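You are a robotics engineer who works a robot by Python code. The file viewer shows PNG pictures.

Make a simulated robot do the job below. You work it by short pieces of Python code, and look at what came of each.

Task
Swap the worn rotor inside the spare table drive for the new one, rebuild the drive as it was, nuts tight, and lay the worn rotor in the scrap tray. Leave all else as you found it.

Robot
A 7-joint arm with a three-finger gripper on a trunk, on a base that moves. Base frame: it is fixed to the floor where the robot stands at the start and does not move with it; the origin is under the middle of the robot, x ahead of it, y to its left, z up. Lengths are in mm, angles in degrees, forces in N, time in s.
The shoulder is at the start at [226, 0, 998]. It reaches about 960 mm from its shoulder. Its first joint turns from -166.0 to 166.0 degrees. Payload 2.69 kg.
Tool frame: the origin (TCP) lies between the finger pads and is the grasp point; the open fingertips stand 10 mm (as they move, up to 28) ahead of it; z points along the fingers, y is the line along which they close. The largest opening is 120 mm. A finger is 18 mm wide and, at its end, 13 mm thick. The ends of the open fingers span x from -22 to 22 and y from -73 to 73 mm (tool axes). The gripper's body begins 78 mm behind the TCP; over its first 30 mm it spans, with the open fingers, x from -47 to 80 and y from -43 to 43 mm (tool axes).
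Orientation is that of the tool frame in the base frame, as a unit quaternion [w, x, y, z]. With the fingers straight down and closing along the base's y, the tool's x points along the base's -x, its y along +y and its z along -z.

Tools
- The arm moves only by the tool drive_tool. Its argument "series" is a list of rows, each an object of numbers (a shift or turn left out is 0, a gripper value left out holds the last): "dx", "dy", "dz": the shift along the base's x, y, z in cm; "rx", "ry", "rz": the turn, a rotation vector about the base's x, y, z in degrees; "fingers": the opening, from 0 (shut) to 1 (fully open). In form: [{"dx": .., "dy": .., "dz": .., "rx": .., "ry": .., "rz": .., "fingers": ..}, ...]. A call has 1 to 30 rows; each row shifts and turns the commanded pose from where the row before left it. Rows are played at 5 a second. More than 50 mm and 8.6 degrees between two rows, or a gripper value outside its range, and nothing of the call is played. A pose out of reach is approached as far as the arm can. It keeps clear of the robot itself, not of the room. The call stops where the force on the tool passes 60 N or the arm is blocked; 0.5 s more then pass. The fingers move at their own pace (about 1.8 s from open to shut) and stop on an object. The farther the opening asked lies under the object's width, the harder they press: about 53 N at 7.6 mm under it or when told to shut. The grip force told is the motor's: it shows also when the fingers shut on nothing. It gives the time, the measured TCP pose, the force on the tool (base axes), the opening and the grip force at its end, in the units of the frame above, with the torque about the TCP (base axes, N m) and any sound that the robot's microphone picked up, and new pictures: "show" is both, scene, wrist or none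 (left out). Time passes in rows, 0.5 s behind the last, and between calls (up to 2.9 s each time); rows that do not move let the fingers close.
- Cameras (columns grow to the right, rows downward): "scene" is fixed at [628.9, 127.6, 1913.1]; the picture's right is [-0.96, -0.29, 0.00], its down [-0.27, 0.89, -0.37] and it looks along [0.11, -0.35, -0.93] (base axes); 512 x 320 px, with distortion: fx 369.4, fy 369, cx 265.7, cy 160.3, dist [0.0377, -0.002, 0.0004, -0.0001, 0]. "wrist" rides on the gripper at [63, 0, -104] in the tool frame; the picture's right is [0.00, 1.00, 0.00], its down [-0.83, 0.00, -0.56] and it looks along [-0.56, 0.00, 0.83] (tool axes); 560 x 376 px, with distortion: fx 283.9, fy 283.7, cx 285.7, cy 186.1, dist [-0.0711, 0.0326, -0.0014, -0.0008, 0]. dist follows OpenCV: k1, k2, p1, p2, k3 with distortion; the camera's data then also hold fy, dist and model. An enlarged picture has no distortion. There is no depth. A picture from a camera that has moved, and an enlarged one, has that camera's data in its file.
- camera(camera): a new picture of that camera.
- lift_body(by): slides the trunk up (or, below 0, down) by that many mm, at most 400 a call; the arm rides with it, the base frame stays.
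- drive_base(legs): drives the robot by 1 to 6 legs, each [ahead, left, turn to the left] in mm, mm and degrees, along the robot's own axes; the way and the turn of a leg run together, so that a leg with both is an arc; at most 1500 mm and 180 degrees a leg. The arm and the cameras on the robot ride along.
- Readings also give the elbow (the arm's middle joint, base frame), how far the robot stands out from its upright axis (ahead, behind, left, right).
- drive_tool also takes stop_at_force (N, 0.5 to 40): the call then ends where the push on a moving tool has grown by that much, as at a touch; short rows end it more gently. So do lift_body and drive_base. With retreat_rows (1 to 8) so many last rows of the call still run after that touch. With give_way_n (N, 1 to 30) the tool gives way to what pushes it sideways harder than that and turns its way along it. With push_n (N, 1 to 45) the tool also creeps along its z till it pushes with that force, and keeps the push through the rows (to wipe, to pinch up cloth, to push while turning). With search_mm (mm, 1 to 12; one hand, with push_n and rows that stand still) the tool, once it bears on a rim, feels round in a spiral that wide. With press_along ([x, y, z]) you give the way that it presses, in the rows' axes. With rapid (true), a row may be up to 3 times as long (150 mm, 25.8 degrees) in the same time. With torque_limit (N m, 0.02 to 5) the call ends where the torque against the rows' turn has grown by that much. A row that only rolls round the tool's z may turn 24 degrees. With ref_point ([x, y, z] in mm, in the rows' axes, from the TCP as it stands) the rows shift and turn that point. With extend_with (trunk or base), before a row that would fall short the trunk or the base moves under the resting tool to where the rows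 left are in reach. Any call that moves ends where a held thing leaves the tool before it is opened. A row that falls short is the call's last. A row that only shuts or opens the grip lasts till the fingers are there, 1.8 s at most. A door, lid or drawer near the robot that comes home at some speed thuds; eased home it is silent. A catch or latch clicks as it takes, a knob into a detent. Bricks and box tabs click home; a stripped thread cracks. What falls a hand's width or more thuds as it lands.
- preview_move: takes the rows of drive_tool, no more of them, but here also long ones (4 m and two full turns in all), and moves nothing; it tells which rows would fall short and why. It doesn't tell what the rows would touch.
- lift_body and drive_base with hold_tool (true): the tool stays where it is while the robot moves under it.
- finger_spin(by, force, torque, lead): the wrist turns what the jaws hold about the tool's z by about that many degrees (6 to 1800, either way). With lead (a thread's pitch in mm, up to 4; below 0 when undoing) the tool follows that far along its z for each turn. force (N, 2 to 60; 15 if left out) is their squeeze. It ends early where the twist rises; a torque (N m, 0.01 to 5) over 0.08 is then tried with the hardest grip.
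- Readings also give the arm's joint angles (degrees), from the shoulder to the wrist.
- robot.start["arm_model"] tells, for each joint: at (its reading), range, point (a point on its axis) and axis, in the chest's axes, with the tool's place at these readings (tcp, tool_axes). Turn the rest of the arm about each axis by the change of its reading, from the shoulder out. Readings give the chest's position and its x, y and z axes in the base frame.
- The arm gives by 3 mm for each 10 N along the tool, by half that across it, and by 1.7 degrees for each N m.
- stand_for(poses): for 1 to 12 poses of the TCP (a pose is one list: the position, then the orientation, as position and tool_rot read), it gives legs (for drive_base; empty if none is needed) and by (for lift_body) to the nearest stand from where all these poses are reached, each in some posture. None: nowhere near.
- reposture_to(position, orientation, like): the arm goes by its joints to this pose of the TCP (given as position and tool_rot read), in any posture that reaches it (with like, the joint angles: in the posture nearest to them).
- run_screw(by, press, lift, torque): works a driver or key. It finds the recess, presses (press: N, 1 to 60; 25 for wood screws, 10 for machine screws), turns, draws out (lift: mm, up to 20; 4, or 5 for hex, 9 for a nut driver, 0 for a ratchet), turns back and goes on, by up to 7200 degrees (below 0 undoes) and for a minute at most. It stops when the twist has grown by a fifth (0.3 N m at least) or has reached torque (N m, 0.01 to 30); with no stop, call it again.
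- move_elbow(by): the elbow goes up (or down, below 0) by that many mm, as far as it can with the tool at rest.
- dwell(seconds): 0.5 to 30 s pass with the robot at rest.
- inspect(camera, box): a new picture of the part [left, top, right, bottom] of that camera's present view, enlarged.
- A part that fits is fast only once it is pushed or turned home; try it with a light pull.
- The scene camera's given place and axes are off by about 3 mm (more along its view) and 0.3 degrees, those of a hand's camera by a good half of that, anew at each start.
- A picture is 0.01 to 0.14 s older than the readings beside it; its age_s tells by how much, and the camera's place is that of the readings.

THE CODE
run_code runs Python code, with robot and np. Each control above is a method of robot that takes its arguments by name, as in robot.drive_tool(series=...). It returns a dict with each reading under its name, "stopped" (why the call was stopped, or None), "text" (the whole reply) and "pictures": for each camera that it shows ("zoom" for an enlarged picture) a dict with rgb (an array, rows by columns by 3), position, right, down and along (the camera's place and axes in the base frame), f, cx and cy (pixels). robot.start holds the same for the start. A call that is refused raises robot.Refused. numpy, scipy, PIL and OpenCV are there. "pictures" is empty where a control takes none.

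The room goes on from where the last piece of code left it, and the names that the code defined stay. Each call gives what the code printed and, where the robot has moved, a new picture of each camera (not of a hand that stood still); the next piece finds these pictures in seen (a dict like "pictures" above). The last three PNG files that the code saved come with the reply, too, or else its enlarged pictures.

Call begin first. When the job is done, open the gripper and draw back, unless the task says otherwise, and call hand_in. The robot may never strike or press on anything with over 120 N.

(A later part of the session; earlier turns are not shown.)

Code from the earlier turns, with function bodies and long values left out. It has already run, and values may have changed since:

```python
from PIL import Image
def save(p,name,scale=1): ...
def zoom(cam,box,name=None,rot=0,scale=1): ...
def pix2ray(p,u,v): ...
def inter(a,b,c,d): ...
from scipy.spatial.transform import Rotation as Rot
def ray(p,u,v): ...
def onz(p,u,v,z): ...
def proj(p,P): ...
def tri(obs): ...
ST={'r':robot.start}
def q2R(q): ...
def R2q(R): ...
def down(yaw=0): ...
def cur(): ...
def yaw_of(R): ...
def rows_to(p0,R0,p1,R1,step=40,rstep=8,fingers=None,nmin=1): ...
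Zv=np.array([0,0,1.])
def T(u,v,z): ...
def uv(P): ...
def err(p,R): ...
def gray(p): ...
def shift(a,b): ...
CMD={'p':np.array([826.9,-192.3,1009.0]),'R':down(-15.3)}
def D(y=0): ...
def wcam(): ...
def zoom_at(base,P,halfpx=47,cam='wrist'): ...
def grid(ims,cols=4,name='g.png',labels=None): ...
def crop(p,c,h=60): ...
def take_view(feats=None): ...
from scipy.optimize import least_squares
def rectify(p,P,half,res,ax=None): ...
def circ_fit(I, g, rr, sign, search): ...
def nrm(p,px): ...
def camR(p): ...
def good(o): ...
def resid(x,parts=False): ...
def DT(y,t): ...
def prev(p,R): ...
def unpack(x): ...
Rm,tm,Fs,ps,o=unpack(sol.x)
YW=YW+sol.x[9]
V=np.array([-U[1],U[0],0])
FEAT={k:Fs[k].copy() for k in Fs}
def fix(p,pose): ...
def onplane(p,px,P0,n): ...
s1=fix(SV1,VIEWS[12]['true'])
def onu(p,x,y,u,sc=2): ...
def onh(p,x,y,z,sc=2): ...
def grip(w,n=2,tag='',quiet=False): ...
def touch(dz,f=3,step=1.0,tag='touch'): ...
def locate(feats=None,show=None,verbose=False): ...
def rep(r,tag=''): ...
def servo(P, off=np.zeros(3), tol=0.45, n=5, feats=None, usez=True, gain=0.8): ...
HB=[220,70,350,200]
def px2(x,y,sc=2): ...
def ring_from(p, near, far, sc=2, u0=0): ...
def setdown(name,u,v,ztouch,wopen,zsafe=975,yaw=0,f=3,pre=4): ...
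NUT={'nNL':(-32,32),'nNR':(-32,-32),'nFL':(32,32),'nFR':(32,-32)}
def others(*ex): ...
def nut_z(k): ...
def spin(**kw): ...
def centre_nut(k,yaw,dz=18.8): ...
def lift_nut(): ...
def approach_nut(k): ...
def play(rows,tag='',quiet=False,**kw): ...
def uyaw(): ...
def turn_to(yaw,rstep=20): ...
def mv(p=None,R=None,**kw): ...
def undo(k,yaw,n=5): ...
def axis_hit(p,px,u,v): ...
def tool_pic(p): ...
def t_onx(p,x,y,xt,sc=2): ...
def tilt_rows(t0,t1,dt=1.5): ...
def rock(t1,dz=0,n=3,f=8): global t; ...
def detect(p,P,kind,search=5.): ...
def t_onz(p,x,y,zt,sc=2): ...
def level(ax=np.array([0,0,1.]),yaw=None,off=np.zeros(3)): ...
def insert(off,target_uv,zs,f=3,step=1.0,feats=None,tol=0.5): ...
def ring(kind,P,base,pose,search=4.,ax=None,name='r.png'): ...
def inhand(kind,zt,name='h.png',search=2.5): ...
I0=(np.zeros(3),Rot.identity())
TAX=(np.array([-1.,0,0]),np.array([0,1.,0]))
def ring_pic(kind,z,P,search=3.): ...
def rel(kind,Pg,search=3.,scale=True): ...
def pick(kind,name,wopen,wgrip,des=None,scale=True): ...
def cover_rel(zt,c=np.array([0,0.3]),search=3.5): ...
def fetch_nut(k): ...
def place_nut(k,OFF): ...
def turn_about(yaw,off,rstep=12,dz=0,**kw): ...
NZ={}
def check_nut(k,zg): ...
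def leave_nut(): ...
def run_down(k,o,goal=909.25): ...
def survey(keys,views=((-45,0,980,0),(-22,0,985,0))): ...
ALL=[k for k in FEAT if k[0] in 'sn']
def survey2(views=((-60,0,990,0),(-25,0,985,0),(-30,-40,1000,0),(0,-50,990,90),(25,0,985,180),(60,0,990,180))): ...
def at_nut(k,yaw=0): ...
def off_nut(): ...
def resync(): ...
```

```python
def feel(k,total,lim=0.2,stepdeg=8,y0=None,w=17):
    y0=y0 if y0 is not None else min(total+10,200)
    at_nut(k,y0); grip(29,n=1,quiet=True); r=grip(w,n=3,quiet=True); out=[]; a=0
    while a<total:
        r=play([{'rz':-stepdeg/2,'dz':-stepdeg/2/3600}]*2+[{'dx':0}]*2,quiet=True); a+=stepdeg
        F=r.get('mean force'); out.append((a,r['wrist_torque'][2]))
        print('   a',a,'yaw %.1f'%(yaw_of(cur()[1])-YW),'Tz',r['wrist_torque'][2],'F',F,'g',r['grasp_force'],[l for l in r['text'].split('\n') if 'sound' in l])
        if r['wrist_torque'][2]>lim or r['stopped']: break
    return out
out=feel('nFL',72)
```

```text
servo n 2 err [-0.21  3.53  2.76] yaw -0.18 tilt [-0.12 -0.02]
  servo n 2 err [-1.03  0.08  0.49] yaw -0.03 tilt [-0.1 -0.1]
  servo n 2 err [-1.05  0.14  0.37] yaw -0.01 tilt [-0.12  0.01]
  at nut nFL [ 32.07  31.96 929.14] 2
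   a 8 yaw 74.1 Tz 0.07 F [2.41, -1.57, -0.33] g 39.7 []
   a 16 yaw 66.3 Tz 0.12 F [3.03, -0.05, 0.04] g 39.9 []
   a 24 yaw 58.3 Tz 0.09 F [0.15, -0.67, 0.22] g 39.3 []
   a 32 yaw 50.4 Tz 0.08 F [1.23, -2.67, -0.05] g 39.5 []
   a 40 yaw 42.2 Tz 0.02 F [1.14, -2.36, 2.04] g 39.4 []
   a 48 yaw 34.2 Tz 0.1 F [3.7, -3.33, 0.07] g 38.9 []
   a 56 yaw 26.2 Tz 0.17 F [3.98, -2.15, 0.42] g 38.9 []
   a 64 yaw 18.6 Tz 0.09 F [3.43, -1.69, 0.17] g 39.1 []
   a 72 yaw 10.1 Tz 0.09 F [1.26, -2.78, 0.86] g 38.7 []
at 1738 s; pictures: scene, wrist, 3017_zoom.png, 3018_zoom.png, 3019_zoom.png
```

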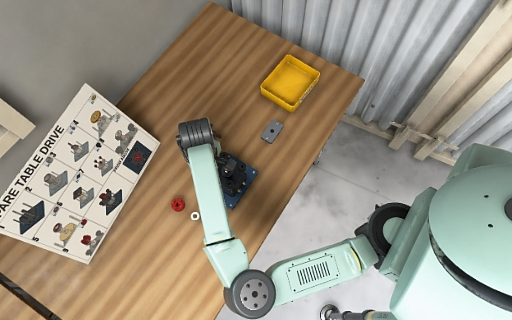

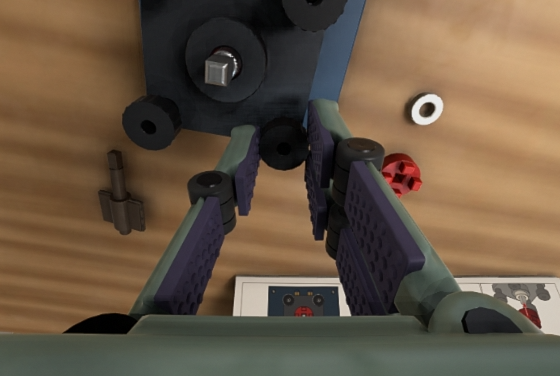

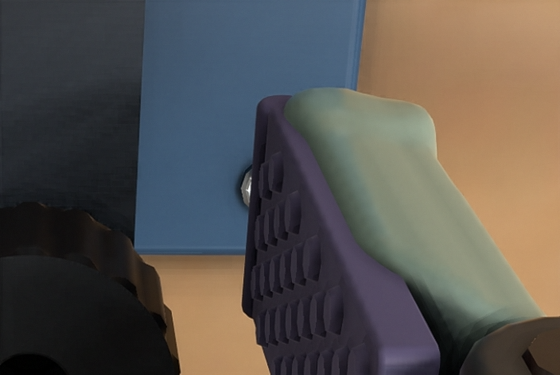

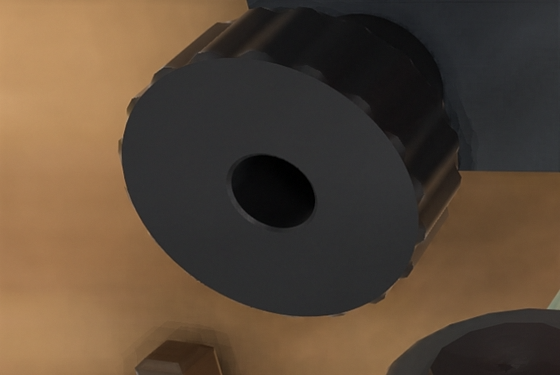

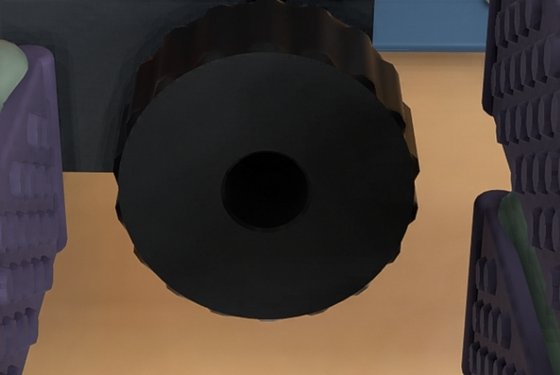

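```python
grip(35,quiet=True); FEAT['nFL']=T(32,32,908.9); leave_nut()
out=feel('nNR',96,lim=0.24,stepdeg=6,y0=130)
save(zoom('wrist',HB),'a.png',2)
```

```text
servo n 5 err [-1.69  2.6   1.81] yaw 0.24 tilt [0.05 0.05]
  servo n 6 err [ 0.77  0.58 -0.29] yaw 0.24 tilt [0.08 0.04]
  servo n 6 err [-0.    0.09  0.72] yaw 0.25 tilt [0.08 0.07]
  at nut nNR [-32.3  -32.34 928.92] 6
   a 6 yaw 124.3 Tz 0.07 F [-2.67, -1.2, -0.15] g 39.6 []
   a 12 yaw 118.5 Tz 0.12 F [-2.1, -3.2, -0.15] g 39.8 []
   a 18 yaw 112.6 Tz 0.1 F [0.23, -3.67, 0.32] g 39.1 []
   a 24 yaw 106.6 Tz 0.11 F [-2.55, -1.72, -0.66] g 39.3 []
   a 30 yaw 100.3 Tz 0.14 F [-0.75, -0.58, -0.28] g 39.2 []
   a 36 yaw 94.3 Tz 0.17 F [-3.0, -1.99, 0.4] g 39.2 []
   a 42 yaw 88.1 Tz 0.16 F [-3.4, -1.65, 0.03] g 40.1 []
   a 48 yaw 82.2 Tz -0.07 F [-0.2, -0.02, 0.06] g 39.7 []
   a 54 yaw 76.3 Tz 0.04 F [-0.57, 0.73, -0.42] g 38.4 []
   a 60 yaw 70.2 Tz 0.11 F [-3.78, -0.68, -2.1] g 38.9 []
   a 66 yaw 64.2 Tz 0.14 F [-2.43, -3.58, -2.38] g 38.9 []
   a 72 yaw 58.5 Tz 0.16 F [-2.86, -2.62, -2.45] g 38.9 []
   a 78 yaw 52.4 Tz 0.1 F [-2.09, -3.91, -2.21] g 38.6 []
   a 84 yaw 46.4 Tz 0.09 F [-2.15, -3.42, -2.41] g 37.9 []
   a 90 yaw 40.5 Tz 0.19 F [0.26, -3.23, 0.01] g 38.0 []
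   a 96 yaw 34.2 Tz 0.17 F [-3.55, -0.88, -2.84] g 38.3 []
at 1769 s; pictures: scene, wrist, a.png
```

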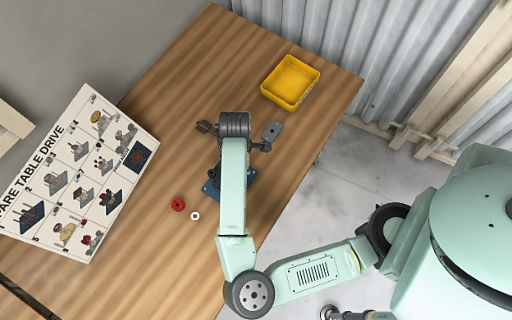

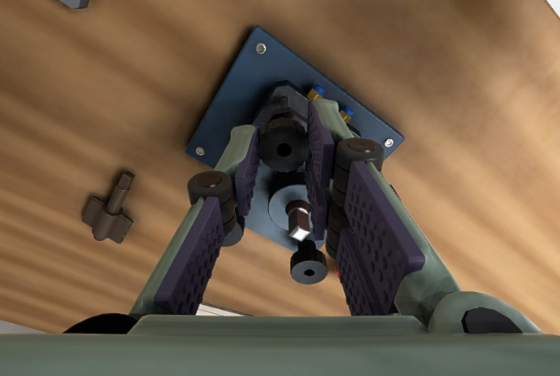

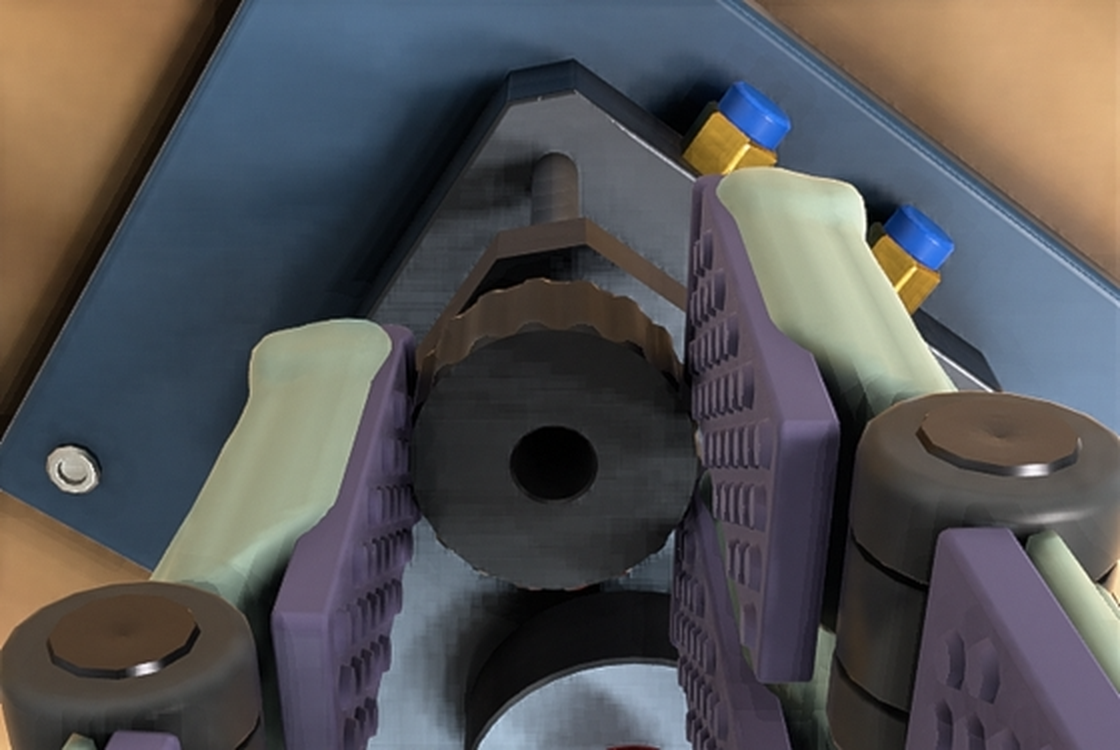

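```python
def knurl():
    z=fix(zoom('wrist',[237,112,331,175]),I0); P=np.array([0,0.55,20.0])
    im,g=rectify(z,P,15,0.07,TAX); return np.clip((im.astype(float)/255)**0.55*255,0,255).astype(np.uint8)
ims=[knurl()]
for i in range(3):
    r=play([{'rz':-2.25}]*2+[{'dx':0}]*2); ims.append(knurl())
grid(ims,4,'g.png')
```

```text
uvz [-31.61 -31.68 929.  ] cmd [-31.6  -28.63 930.84] yaw 29.8 tilt [-0.11 -0.04] F [-2.95 -1.91 -2.51] T [-0.09  0.11  0.21] w 23.9 g 37.7 
 uvz [-31.71 -31.7  929.  ] cmd [-31.6  -28.63 930.84] yaw 25.2 tilt [-0.04  0.11] F [-1.51 -4.05 -2.92] T [-0.09  0.11  0.17] w 23.9 g 38.3 
 uvz [-31.81 -31.73 929.  ] cmd [-31.6  -28.63 930.84] yaw 20.7 tilt [0. 0.] F [-2.93 -1.59 -0.28] T [-0.08  0.1   0.14] w 23.9 g 38.0
at 1771 s; pictures: scene, wrist, g.png
```

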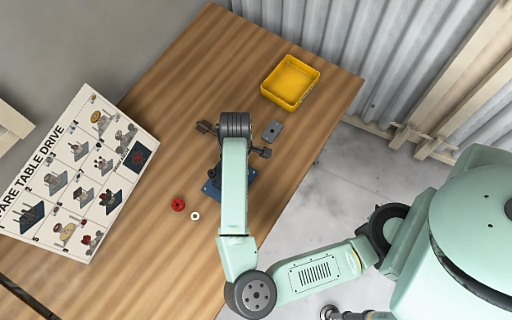

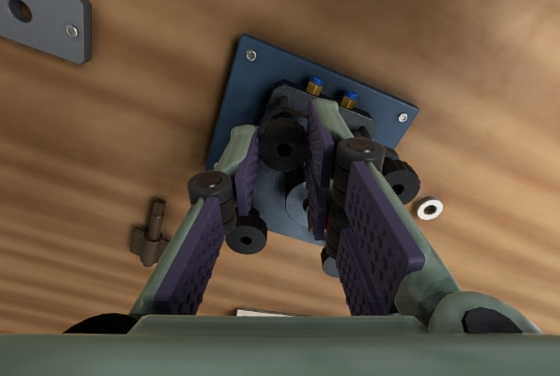

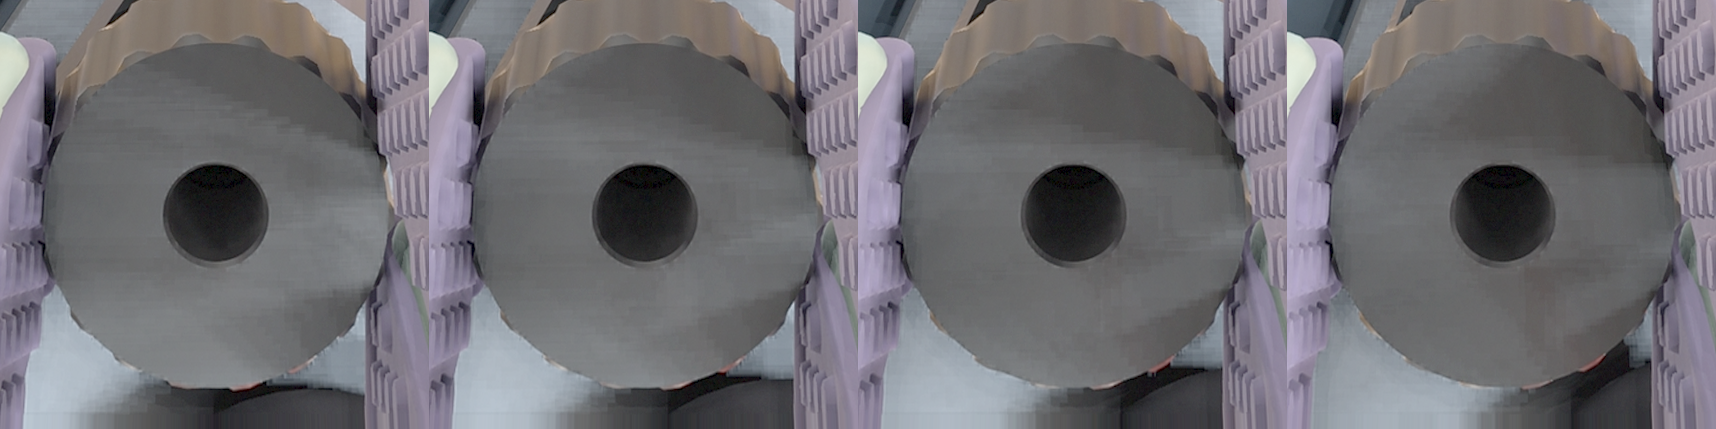

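```python
grip(35,quiet=True); FEAT['nNR']=T(-32,-32,908.65); leave_nut(); resync()
dh=survey2()
mv(T(-95,0,1000),DT(0,25),quiet=True); mv(T(-95,0,945),DT(0,25),hold=2,quiet=True); locate(ALL,verbose=True)
SV3=fix(zoom_at(ST['base'],T(0,0,885),100),ST['pose']); save(SV3,'a.png',2)
ims=[]
for p in (s1,SV3):
    im,g=rectify(p,T(-42,0,885),48,0.12,(-Zv,V)); ims.append(im[200:620])
grid(ims,1,'g.png',['before','now'])
```

```text
{'nNL': -0.01, 'nNR': -0.16, 'nFL': 0.0, 'nFR': 0.04} sd [0.05 0.06 0.05 0.06] [8, 8, 7, 6, 8, 8] rms 0.8930345445895825
  loc n 4 uvz [-95.54   0.3  944.81] -cmd [-0.54  0.3  -0.19] -read [-0.45  0.57 -1.89] yaw -0.08 tilt [24.14 -0.11] res 0.05
at 1793 s; pictures: scene, wrist, a.png, g.png
```

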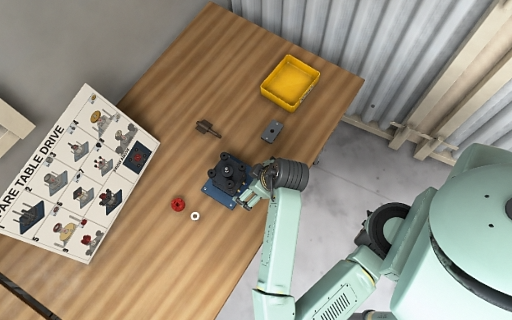

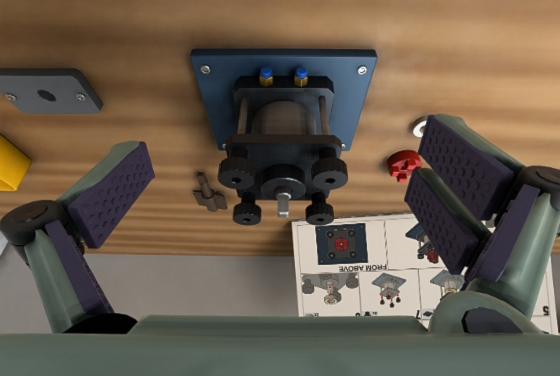

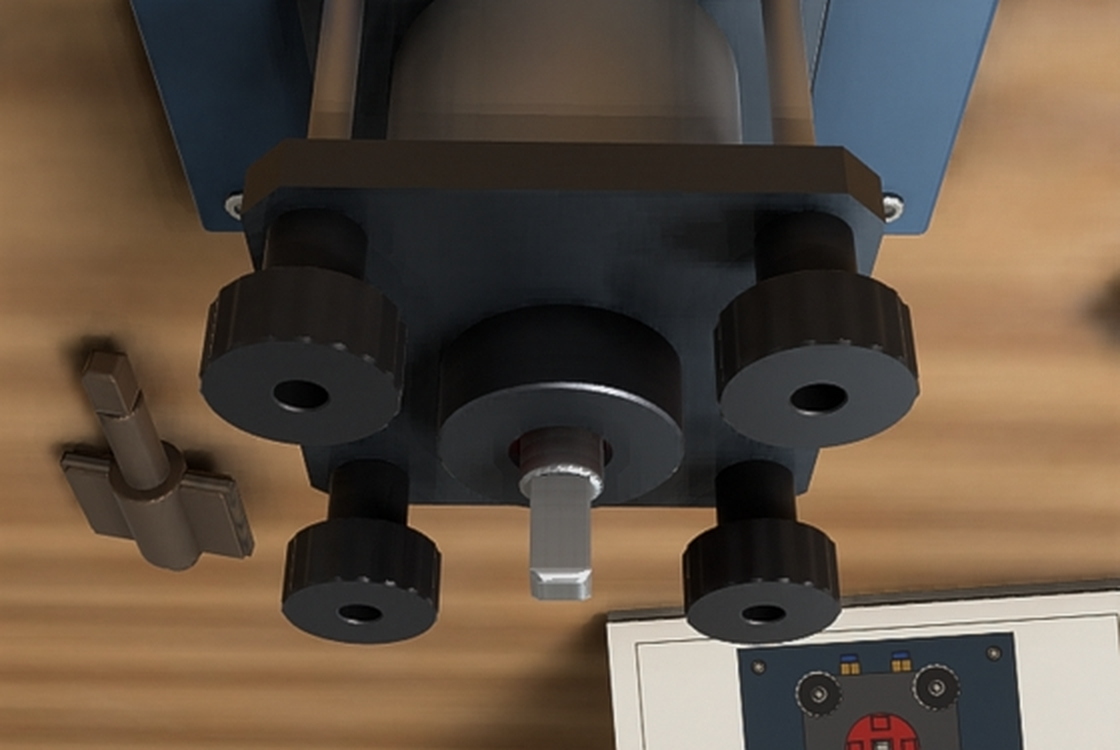

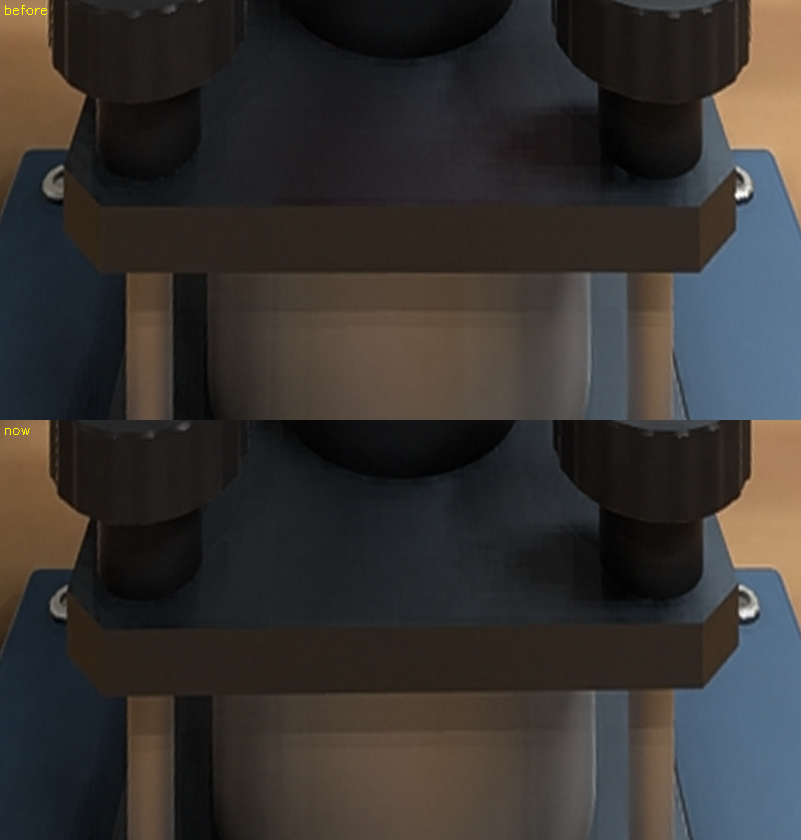

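```python
mv(T(-95,0,1000),DT(0,25),quiet=True); mv(T(-60,0,990),D(0),quiet=True)
TOT={k:0 for k in NUT}
def tighten(k,by,**kw):
    at_nut(k,min(by+30,200)); r=spin(by=float(by),lead=1.0,**kw); TOT[k]+=r['fingers rolled']; off_nut(); return r
for k,by in (('nFR',75),('nNL',60),('nFL',60),('nNR',30)):
    tighten(k,by,force=20)
dh=survey2()
```

```text
servo n 3 err [ 0.43  0.27 -0.91] yaw -0.16 tilt [0.24 0.2 ]
  at nut nFR [ 32.85 -31.2  929.58] 3
spin uvz [ 33.78 -32.15 930.1 ] cmd [ 33.78 -32.15 930.1 ] yaw 30.2 tilt [0.02 0.26] F [ 0.24 -0.12  0.13] T [ 0.02 -0.    0.01] w 35.8 g 0.0 
    > fingers rolled: 75.0
    > strokes: 2
   j7 99.2 time 1809.0
  servo n 5 err [ 0.28 -1.16  0.42] yaw -0.19 tilt [-0.43 -0.06]
  servo n 5 err [ 0.38 -1.07  0.33] yaw -0.22 tilt [-0.46 -0.07]
  servo n 5 err [ 0.73  0.48 -0.68] yaw -0.24 tilt [-0.46 -0.04]
  at nut nNL [-32.91  31.68 930.04] 5
spin uvz [-32.94  31.25 929.4 ] cmd [-32.94  31.25 929.4 ] yaw 29.8 tilt [ 0.03 -0.36] F [-0.28 -0.32 -0.12] T [ 0.02  0.01 -0.05] w 37.2 g 0.5 
    > fingers rolled: 60.0
    > strokes: 1
   j7 100.9 time 1826.3
  servo n 2 err [-1.28 -1.38  1.38] yaw -0.04 tilt [-0.  0.]
  servo n 2 err [-0.17 -0.59 -0.82] yaw -0.04 tilt [0.   0.01]
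  at nut nFL [ 32.18  31.49 929.77] 2
spin uvz [ 32.04  30.76 929.  ] cmd [ 32.04  30.76 929.  ] yaw 31.6 tilt [-0.24  0.27] F [ 0.08  0.21 -0.1 ] T [0.01 0.02 0.02] w 36.9 g 0.0 
    > fingers rolled: 60.0
    > strokes: 3
   j7 105.4 time 1856.1
  servo n 6 err [-0.84  1.83 -1.9 ] yaw -0.12 tilt [-0.07  0.05]
  servo n 6 err [0.21 0.04 0.3 ] yaw -0.11 tilt [-0.05  0.03]
  at nut nNR [-31.8  -31.16 928.6 ] 6
spin uvz [-31.53 -31.97 928.8 ] cmd [-31.53 -31.97 928.8 ] yaw 46.7 tilt [-0.22  0.14] F [-0.02 -0.07 -0.07] T [0.02 0.01 0.01] w 36.1 g 0.0 STOP it turns too hard, or the strokes slip, at about 0.32 N m
    > fingers rolled: 30.0
    > strokes: 4
    > stopped: it turns too hard, or the strokes slip, at about 0.32 N m
   j7 77.1 time 1890.3
{'nNL': -0.06, 'nNR': -0.23, 'nFL': -0.07, 'nFR': -0.11} sd [0.06 0.06 0.05 0.06] [8, 8, 7, 6, 8, 7] rms 1.004506450398585
at 1907 s; pictures: scene, wrist, 3518_zoom.png, 3519_zoom.png, 3520_zoom.png
```

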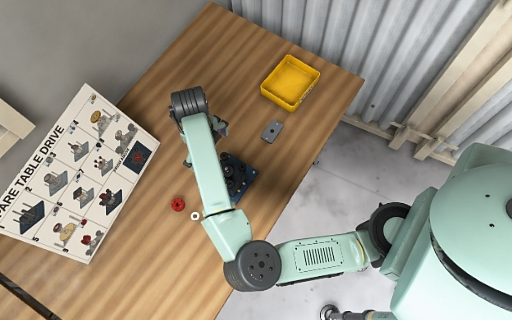

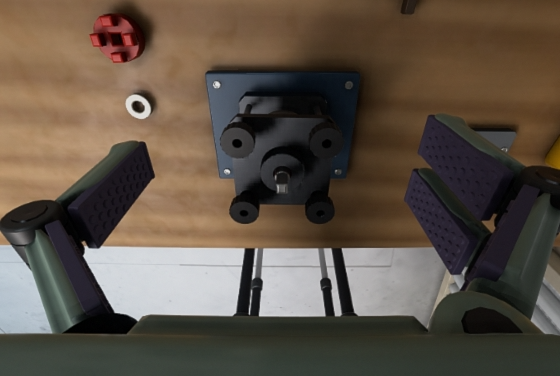

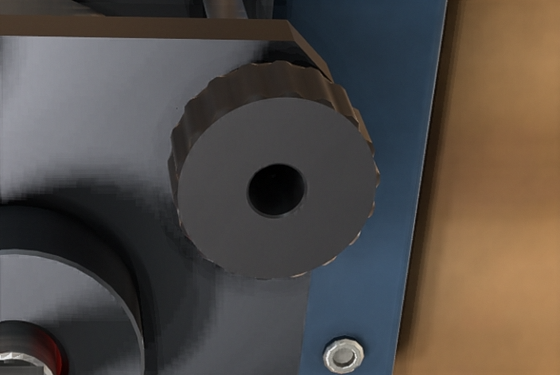

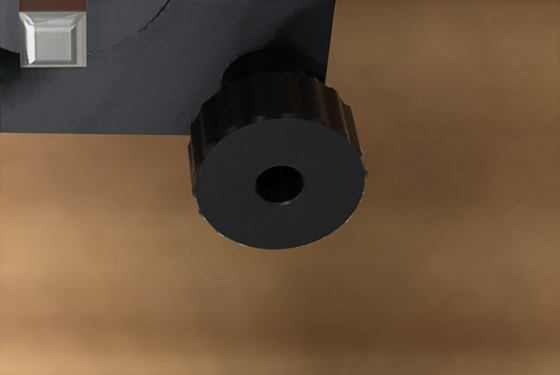

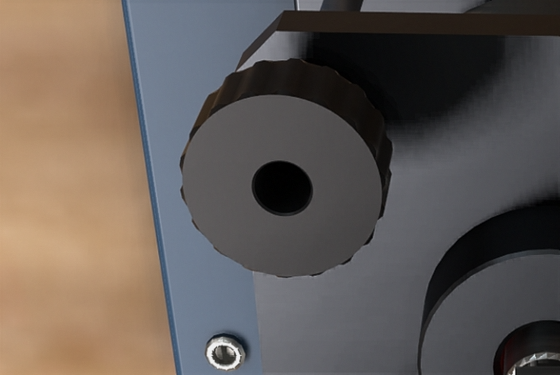

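```python
DONE={'nNR':True}
for rnd in range(2):
    for k in ('nNL','nFR','nFL'):
        if DONE.get(k): continue
        r=tighten(k,50,force=20); DONE[k]=bool(r['stopped'])
print(DONE,TOT)
dh=survey2()
```

```text
servo n 5 err [ 0.32  1.04 -0.89] yaw -0.13 tilt [ 0.01 -0.07]
  servo n 5 err [-0.03 -0.49  0.09] yaw -0.07 tilt [-0.02 -0.06]
  at nut nNL [-32.17  32.18 928.49] 5
spin uvz [-31.74  31.79 927.  ] cmd [-31.74  31.79 927.  ] yaw 29.8 tilt [-0.02 -0.26] F [ 0.02  0.46 -0.2 ] T [0.04 0.   0.03] w 36.9 g 0.2 
    > fingers rolled: 50.0
    > strokes: 1
   j7 101.8 time 1922.6
  servo n 3 err [-0.23  0.27 -1.07] yaw 0.40 tilt [0.08 0.2 ]
  servo n 3 err [-0.25  0.19  0.11] yaw 0.40 tilt [0.09 0.18]
  at nut nFR [ 32.94 -32.14 928.46] 3
spin uvz [ 32.79 -33.05 928.5 ] cmd [ 32.79 -33.05 928.5 ] yaw 30.3 tilt [-0.03  0.36] F [-0.42 -0.02  0.07] T [-0.01  0.02  0.  ] w 35.9 g 0.1 
    > fingers rolled: 50.0
    > strokes: 1
   j7 98.8 time 1938.8
  servo n 2 err [ 1.36 -0.64 -1.75] yaw -0.15 tilt [-0.15  0.2 ]
  servo n 2 err [-0.09 -0.41 -0.49] yaw -0.14 tilt [-0.15  0.21]
  at nut nFL [ 32.08  32.31 929.63] 2
spin uvz [ 32.11  32.02 928.9 ] cmd [ 32.11  32.02 928.9 ] yaw 31.6 tilt [ 0.12 -0.57] F [ 0.05 -0.05  0.17] T [ 0.   -0.01  0.  ] w 35.7 g 0.0 
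    > fingers rolled: 50.0
    > strokes: 3
   j7 106.0 time 1967.5
  servo n 6 err [ 1.23 -1.91  0.29] yaw -0.07 tilt [0.14 0.  ]
  servo n 6 err [ 0.07  0.09 -0.84] yaw -0.04 tilt [0.16 0.04]
  at nut nNL [-31.38  30.92 929.33] 5
spin uvz [-30.51  31.09 928.7 ] cmd [-30.51  31.09 928.7 ] yaw 66.0 tilt [-0.52  0.61] F [-0.1   0.18  0.18] T [ 0.01 -0.01 -0.01] w 36.1 g 0.0 
    > fingers rolled: 50.0
    > strokes: 3
   j7 67.0 time 1995.8
  servo n 3 err [ 0.98 -1.71 -0.91] yaw 0.02 tilt [-0.39 -0.  ]
  servo n 3 err [0.68 0.67 0.26] yaw 0.01 tilt [-0.38  0.02]
  servo n 3 err [-0.3  -0.05  0.24] yaw 0.03 tilt [-0.39 -0.  ]
  at nut nFR [ 31.64 -31.61 928.72] 3
spin uvz [ 32.47 -33.04 927.6 ] cmd [ 32.47 -33.04 927.6 ] yaw 31.1 tilt [ 0.14 -0.32] F [-0.41 -0.1   0.19] T [-0.    0.01 -0.01] w 35.9 g 0.0 
    > fingers rolled: 50.0
    > strokes: 3
   j7 98.4 time 2025.6
  servo n 2 err [ 0.62 -0.18  0.09] yaw 0.48 tilt [-0.1  -0.13]
  at nut nFL [ 32.32  31.33 929.63] 2
spin uvz [ 32.01  32.   928.6 ] cmd [ 32.01  32.   928.6 ] yaw 73.8 tilt [0. 0.] F [-0.04  0.08  0.17] T [0.   0.03 0.03] w 35.6 g 0.1 STOP it turns too hard, or the strokes slip, at about 0.54 N m
    > fingers rolled: 20.0
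    > strokes: 4
    > stopped: it turns too hard, or the strokes slip, at about 0.54 N m
   j7 65.4 time 2059.8
{'nNR': True, 'nNL': False, 'nFR': False, 'nFL': True} {'nNL': 160.0, 'nNR': 30.0, 'nFL': 130.0, 'nFR': 175.0}
{'nNL': -0.2, 'nNR': -0.2, 'nFL': -0.25, 'nFR': -0.31} sd [0.06 0.06 0.05 0.05] [8, 8, 7, 6, 8, 7] rms 0.852883174223394
at 2078 s; pictures: scene, wrist, 3840_zoom.png, 3841_zoom.png, 3842_zoom.png
```

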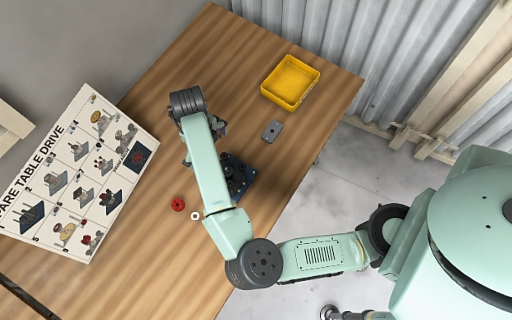

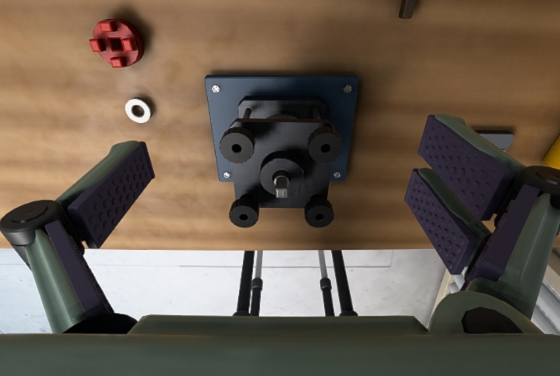

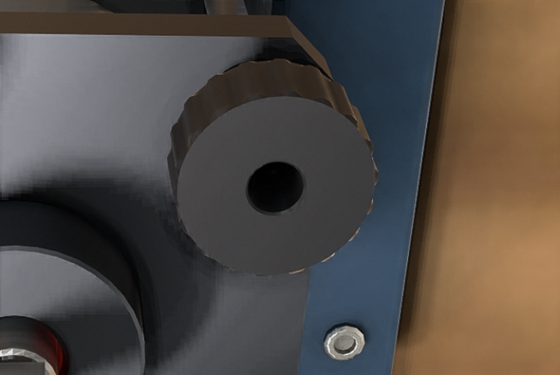

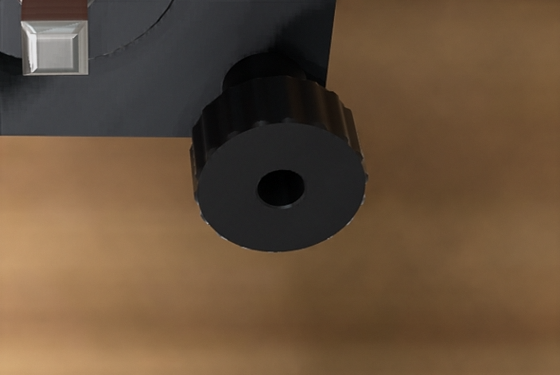

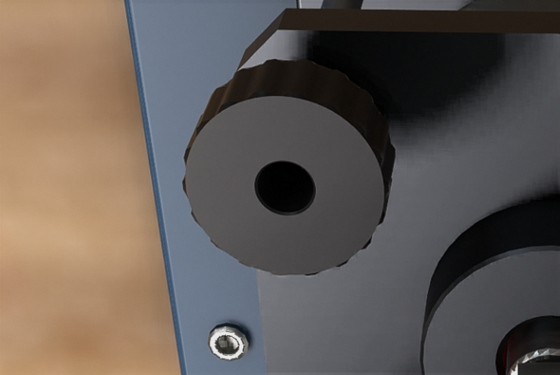

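```python
def final_tight(k,lim=0.4,total=45,y0=70):
    at_nut(k,y0); grip(29,n=1,quiet=True); r=grip(14,n=3,quiet=True); a=0; out=[]; ys=yaw_of(cur()[1])
    while a<total:
        st=1.5 if (a<4.5 or (out and out[-1][1]>0.3)) else 3
        r=play([{'rz':-st/2}]*2+[{'dx':0}]*2,quiet=True); a+=st
        out.append((a,r['wrist_torque'][2],round(ys-yaw_of(cur()[1]),1)))
        snd=[l for l in r['text'].split('\n') if 'sound' in l.lower() or 'crack' in l]
        if snd: print(snd); break
        if r['wrist_torque'][2]>=lim or r['stopped']: break
    print(k,[(o[0],o[1],float(o[2])) for o in out])
    play([{'rz':0.6}]+[{'dx':0}],quiet=True)
    grip(35,quiet=True); leave_nut(); resync()
for k in ('nNL','nFR','nNR','nFL'): final_tight(k)
```

```text
servo n 5 err [-0.51 -0.72 -0.88] yaw -0.39 tilt [ 0.07 -0.19]
  servo n 5 err [-0.18  0.83  0.07] yaw -0.42 tilt [ 0.08 -0.17]
  servo n 5 err [-0.48 -0.57 -0.04] yaw -0.44 tilt [ 0.08 -0.16]
  at nut nNL [-32.35  31.6  929.  ] 5
nNL [(1.5, 0.16, 1.4), (3.0, 0.17, 3.0), (4.5, 0.15, 4.6), (7.5, 0.19, 7.0), (10.5, 0.17, 10.2), (13.5, 0.15, 13.3), (16.5, 0.12, 16.3), (19.5, 0.21, 19.2), (22.5, 0.19, 22.2), (25.5, 0.16, 25.4), (28.5, 0.22, 28.2), (31.5, 0.23, 31.1), (34.5, 0.17, 34.5), (37.5, 0.18, 37.4), (40.5, 0.21, 40.3), (43.5, 0.2, 43.3), (46.5, 0.19, 46.3)]
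  servo n 3 err [ 1.16 -0.24  1.17] yaw -0.04 tilt [-0.23  0.22]
  servo n 3 err [-0.4  -0.06  0.03] yaw -0.02 tilt [-0.21  0.17]
  at nut nFR [ 33.18 -32.54 929.37] 3
nFR [(1.5, 0.15, 1.3), (3.0, 0.13, 2.3), (4.5, 0.05, 4.1), (7.5, 0.16, 7.1), (10.5, 0.17, 10.0), (13.5, 0.16, 13.0), (16.5, 0.2, 16.2), (19.5, 0.18, 19.1), (22.5, 0.1, 22.2), (25.5, 0.11, 25.2), (28.5, 0.25, 28.4), (31.5, 0.23, 30.9), (34.5, 0.21, 34.2), (37.5, 0.19, 37.0), (40.5, 0.21, 40.0), (43.5, 0.25, 43.0), (46.5, 0.2, 45.9)]
  servo n 6 err [-0.12 -0.87 -1.12] yaw 0.24 tilt [0.   0.29]
  servo n 6 err [0.17 0.57 0.03] yaw 0.28 tilt [-0.01  0.29]
  at nut nNR [-32.21 -32.5  927.55] 6
nNR [(1.5, 0.17, 1.5), (3.0, 0.16, 3.0), (4.5, 0.22, 4.6), (7.5, 0.13, 7.6), (10.5, 0.16, 10.6), (13.5, 0.18, 13.7), (16.5, 0.18, 16.5), (19.5, 0.09, 19.8), (22.5, 0.18, 22.4), (25.5, 0.16, 25.5), (28.5, 0.16, 28.8), (31.5, 0.17, 31.6), (34.5, 0.18, 34.7), (37.5, 0.21, 37.3), (40.5, 0.16, 40.6), (43.5, 0.16, 43.6), (46.5, 0.13, 46.5)]
  servo n 2 err [ 0.63 -0.73 -1.38] yaw -0.16 tilt [-0.01 -0.  ]
  servo n 2 err [0.04 0.23 0.48] yaw -0.17 tilt [-0.01  0.01]
  at nut nFL [ 32.29  32.11 929.49] 2
nFL [(1.5, 0.19, 1.5), (3.0, 0.22, 2.8), (4.5, 0.22, 4.4), (7.5, 0.14, 7.3), (10.5, 0.39, 10.0), (12.0, 0.45, 11.4)]
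at 2189 s; pictures: scene, wrist, 4081_zoom.png, 4082_zoom.png, 4083_zoom.png
```

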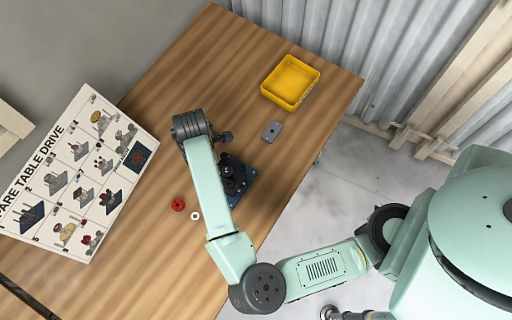

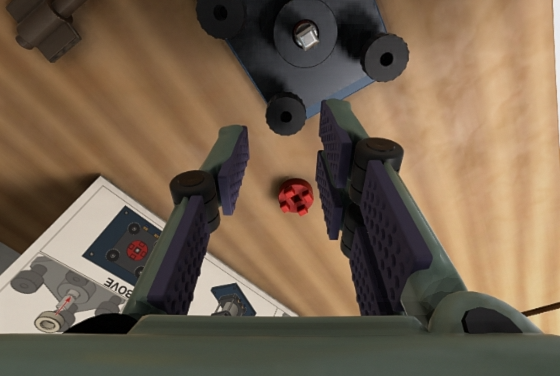

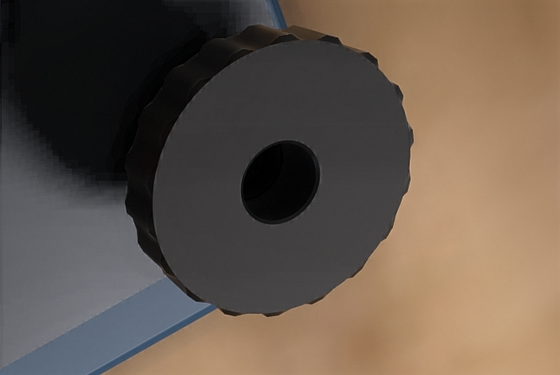

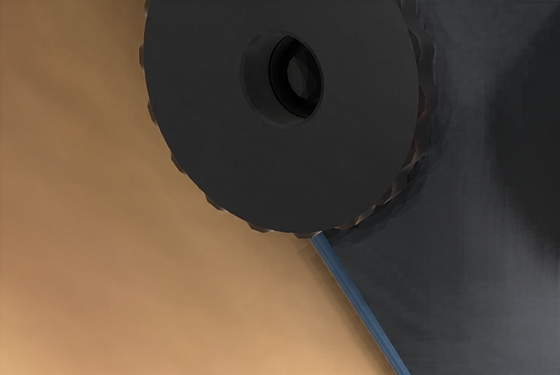

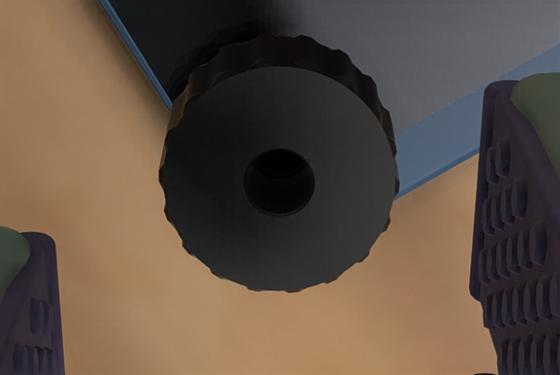

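```python
for k in NUT: FEAT[k]=T(*NUT[k],908.55)
DONE={}
for k in ('nNR','nNL','nFR'):
    r=tighten(k,45,force=20); DONE[k]=r['stopped']; resync()
print(DONE,TOT)
dh=survey2()
```

```text
servo n 6 err [ 1.47  0.98 -0.07] yaw -0.10 tilt [0.31 0.2 ]
  servo n 6 err [0.52 0.42 1.19] yaw -0.10 tilt [0.31 0.2 ]
  servo n 6 err [ 0.46 -0.07 -0.35] yaw -0.10 tilt [0.33 0.21]
  at nut nNR [-31.81 -32.24 928.51] 6
spin uvz [-31.65 -32.31 929.4 ] cmd [-31.65 -32.31 929.4 ] yaw 68.8 tilt [-0.07  0.25] F [-0.04 -0.05  0.14] T [-0.02 -0.04 -0.02] w 35.8 g 0.6 STOP it turns too hard, or the strokes slip, at about 0.34 N m
    > fingers rolled: 21.0
    > strokes: 4
    > stopped: it turns too hard, or the strokes slip, at about 0.34 N m
   j7 56.4 time 2221.6
  servo n 5 err [ 1.88  0.25 -0.57] yaw 0.04 tilt [-0.45 -0.3 ]
  servo n 5 err [-0.5   0.01 -0.11] yaw 0.02 tilt [-0.49 -0.29]
  at nut nNL [-31.48  31.8  928.33] 5
spin uvz [-32.3  30.8 929.5] cmd [-32.3  30.8 929.5] yaw 68.2 tilt [-0.01 -0.16] F [ 0.01  0.   -0.08] T [ 0.01 -0.03 -0.01] w 35.8 g 0.1 STOP it turns too hard, or the strokes slip, at about 0.40 N m
    > fingers rolled: 13.0
    > strokes: 4
    > stopped: it turns too hard, or the strokes slip, at about 0.40 N m
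   j7 66.2 time 2256.2
  servo n 3 err [-0.63  2.   -0.88] yaw 0.15 tilt [0.1 0.2]
  servo n 3 err [ 0.45 -0.19 -0.84] yaw 0.16 tilt [0.11 0.18]
  at nut nFR [ 32.74 -31.55 929.19] 3
spin uvz [ 33.22 -32.   928.7 ] cmd [ 33.22 -32.   928.7 ] yaw 68.2 tilt [-0.17 -0.15] F [ 0.18 -0.1   0.22] T [-0.07 -0.02  0.  ] w 36.8 g 0.5 STOP it turns too hard, or the strokes slip, at about 0.37 N m
    > fingers rolled: 20.0
    > strokes: 4
    > stopped: it turns too hard, or the strokes slip, at about 0.37 N m
   j7 62.9 time 2292.2
{'nNR': 'it turns too hard, or the strokes slip, at about 0.34 N m', 'nNL': 'it turns too hard, or the strokes slip, at about 0.40 N m', 'nFR': 'it turns too hard, or the strokes slip, at about 0.37 N m'} {'nNL': 173.0, 'nNR': 51.0, 'nFL': 130.0, 'nFR': 195.0}
{'nNL': -0.39, 'nNR': -0.33, 'nFL': -0.21, 'nFR': -0.35} sd [0.06 0.06 0.05 0.06] [8, 8, 7, 5, 8, 8] rms 0.8415557575829631
at 2310 s; pictures: scene, wrist, 4354_zoom.png, 4355_zoom.png, 4356_zoom.png
```

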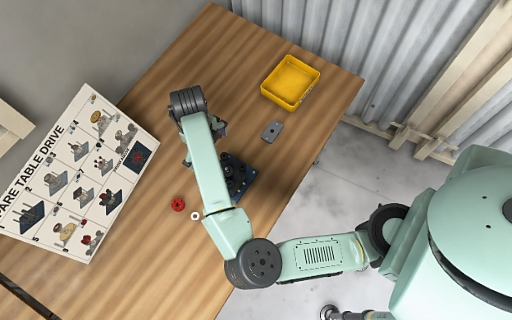

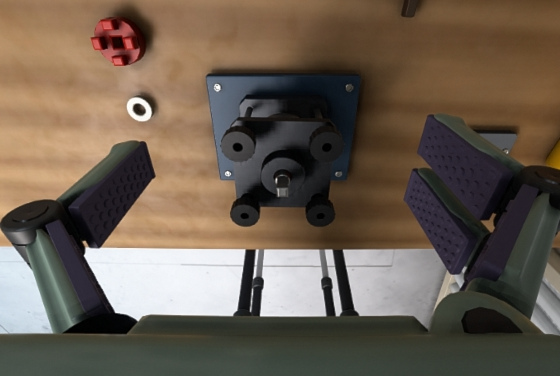

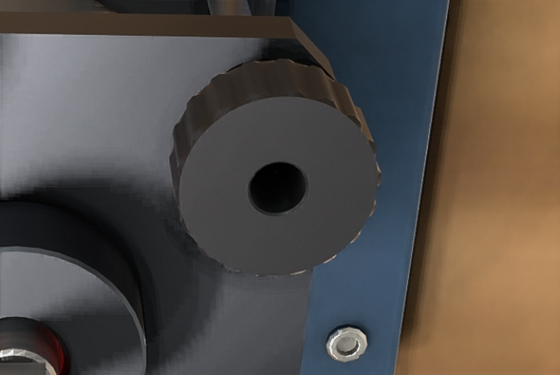

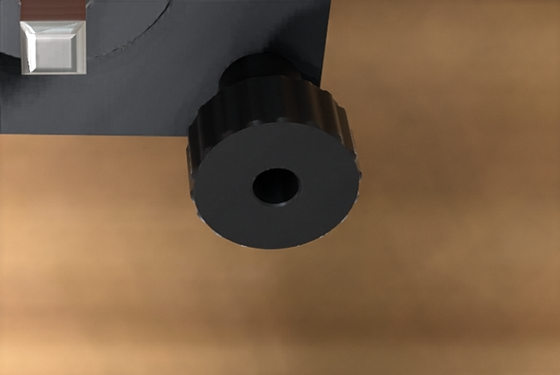

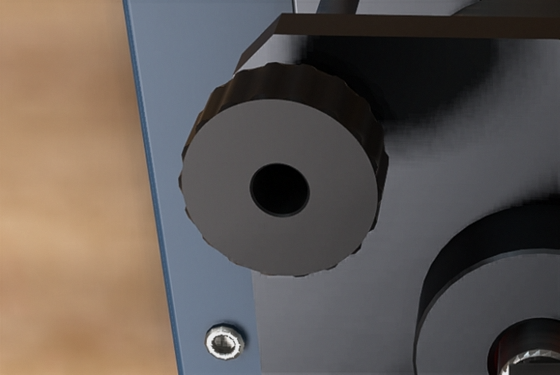

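```python
mv(T(-30,0,980),D(0),quiet=True,hold=2); locate(ALL,verbose=True)
SQ=fix(zoom_at(ST['base'],T(0,0,915),47),ST['pose'])
im,g=rectify(SQ,T(0,0,919.3),10,0.025); Image.fromarray(im).save('a.png')
mv(T(25,150,975),D(0),fingers=36/120,quiet=True,hold=0)
OFF=pick('spacer','spacer',36,(30,21.5),scale=False)
```

```text
loc n 8 uvz [-28.61  -2.18 981.75] -cmd [ 1.39 -2.18  1.75] -read [-0.74 -1.21 -0.05] yaw 0.01 tilt [ 0.36 -0.11] res 0.02
  rel spacer [ 0.8   3.31 27.2 ] r 12.890 s 0.86 e 0.022
  rel spacer [ 1.06 -0.56 22.1 ] r 12.857 s 0.92 e 0.024
  rel spacer [-0.32  0.27 22.4 ] r 12.887 s 0.89 e 0.024
 uvz [ 23.43 150.39 829.8 ] cmd [ 23.4  152.37 829.64] yaw -0.3 tilt [ 0.39 -0.3 ] F [-0.07 -0.17  0.02] T [ 0.01 -0.04  0.01] w 25.2 g 19.7 
  rel spacer [-0.36  0.56 22.4 ] r 12.888 s 0.69 e 0.027
  rel spacer [-0.38  0.36 22.4 ] r 12.773 s 0.46 e 0.106
 uvz [ 24.91 148.42 842.2 ] cmd [ 23.4  152.37 841.64] yaw -0.3 tilt [ 0.39 -0.3 ] F [0.11 0.16 0.12] T [0.01 0.   0.01] w 25.2 g 19.8
at 2324 s; pictures: scene, wrist, a.png, g.png
```

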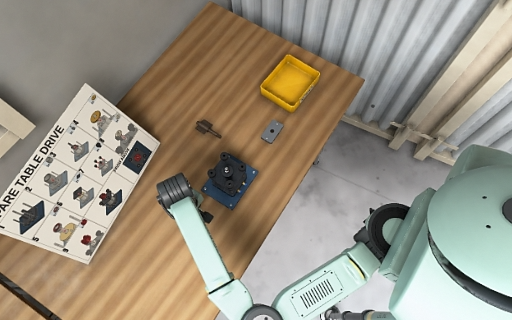

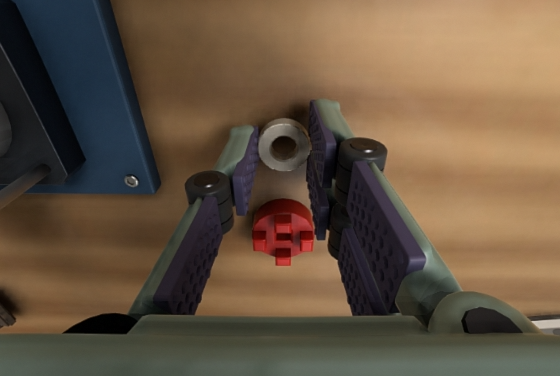

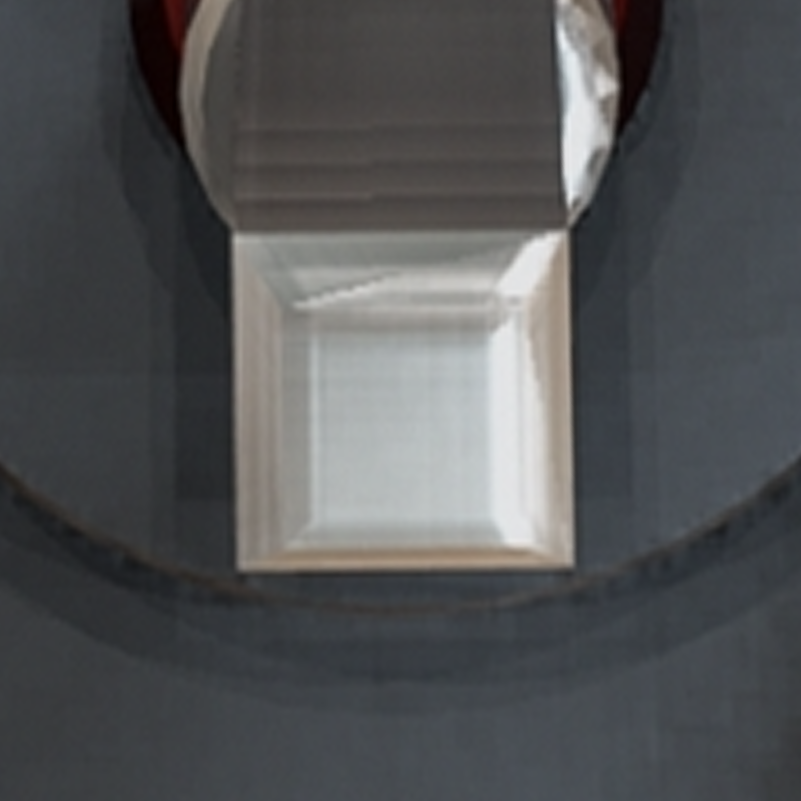

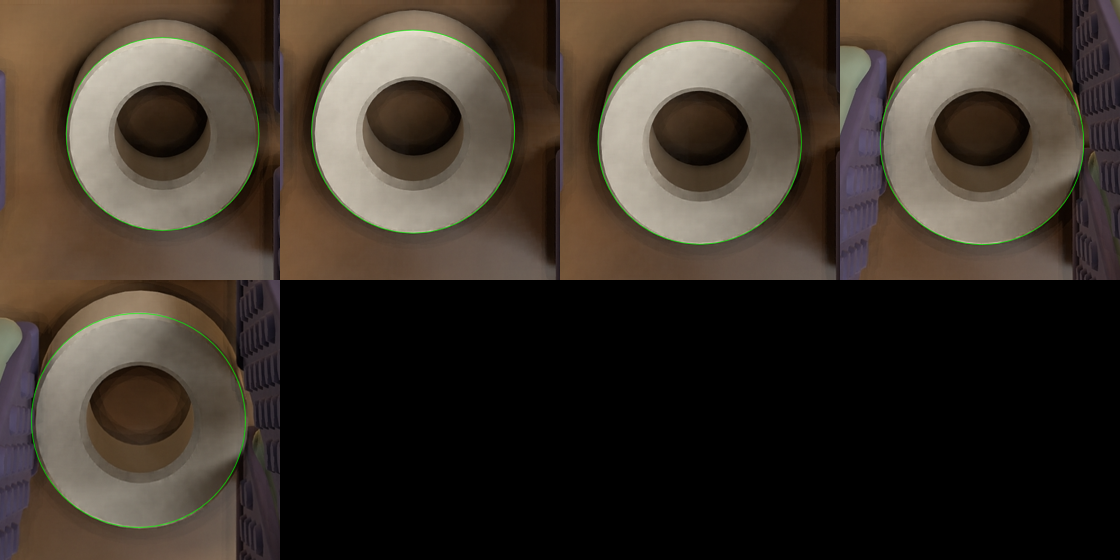

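```python
SH=np.array([0.05,0.1,919.3]); SHYAW=0.8
OFF=np.array([-0.9,0.56,23.5])
mv(CMD['p']*[1,1,0]+Zv*970,step=15,quiet=True,hold=0)
mv(T(0,0,970),D(45),step=12,rstep=4,quiet=True,hold=2)
locate(ALL,verbose=True); level(yaw=45)
zoom('wrist',HB,'h.png')
mv(CMD['p']-Zv*12,step=3,quiet=True)
servo(T(SH[0],SH[1],932),off=OFF,tol=0.45,n=5,feats=ALL)
r=insert(OFF,SH[:2],[927,923,919,914,910,907,903],f=3,feats=ALL)
save(zoom('wrist',HB),'a.png',2)
```

```text
loc n 5 uvz [  1.65  -1.62 971.29] -cmd [ 1.65 -1.62  1.29] -read [ 0.23 -1.29 -0.51] yaw 44.81 tilt [-0.05 -0.04] res 0.03
  levelled by [ 0.03 -0.06  0.19]
  servo n 5 err [-1.36  0.3  -3.5 ] yaw 44.76 tilt [0.33 0.21]
  servo n 5 err [ 0.5  -0.07 -0.94] yaw 44.79 tilt [0.36 0.2 ]
  servo n 5 err [-0.89  0.27  0.15] yaw 44.76 tilt [0.3 0.2]
  servo n 5 err [1.02 0.16 0.16] yaw 44.78 tilt [0.41 0.24]
  servo n 5 err [-0.43 -0.24 -0.96] yaw 44.78 tilt [0.34 0.19]
  servo n 5 err [ 0.33  0.43 -0.01] yaw 44.75 tilt [0.38 0.23]
  at [ -0.11   0.82 925.82] n 5 F [-0.55 -0.27 -0.19] w 25.2 g 20.1
  at [  0.5   -0.1  923.37] n 5 F [0.39 0.   0.11] w 25.2 g 19.7
  at [  0.11  -0.78 919.67] n 4 F [-0.11 -0.01  0.22] w 25.2 g 20.0
  at [  0.08   0.52 913.9 ] n 4 F [-0.2   0.13 -0.28] w 25.2 g 20.0
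  at [ -0.66   0.05 910.38] n 4 F [-0.21  0.25  0.53] w 25.2 g 19.6
  at [ -0.39  -0.29 907.91] n 4 F [0.19 0.02 0.12] w 25.2 g 19.7
 uvz [ -0.8   -0.53 928.7 ] cmd [ -0.24   0.72 928.79] yaw 44.8 tilt [0.3  0.17] F [ 0.47 -0.18 -0.4 ] T [ 0.03  0.01 -0.02] w 25.2 g 19.6 STOP stopped in row 5: the force on the tool changed by as much as was asked; the commanded pose now lies on the row's line, as far along as the tool got
  at [  0.13  -0.05 905.22] n 4 F [ 0.47 -0.18 -0.4 ] w 25.2 g 19.6
at 2345 s; pictures: scene, wrist, h.png, a.png
```

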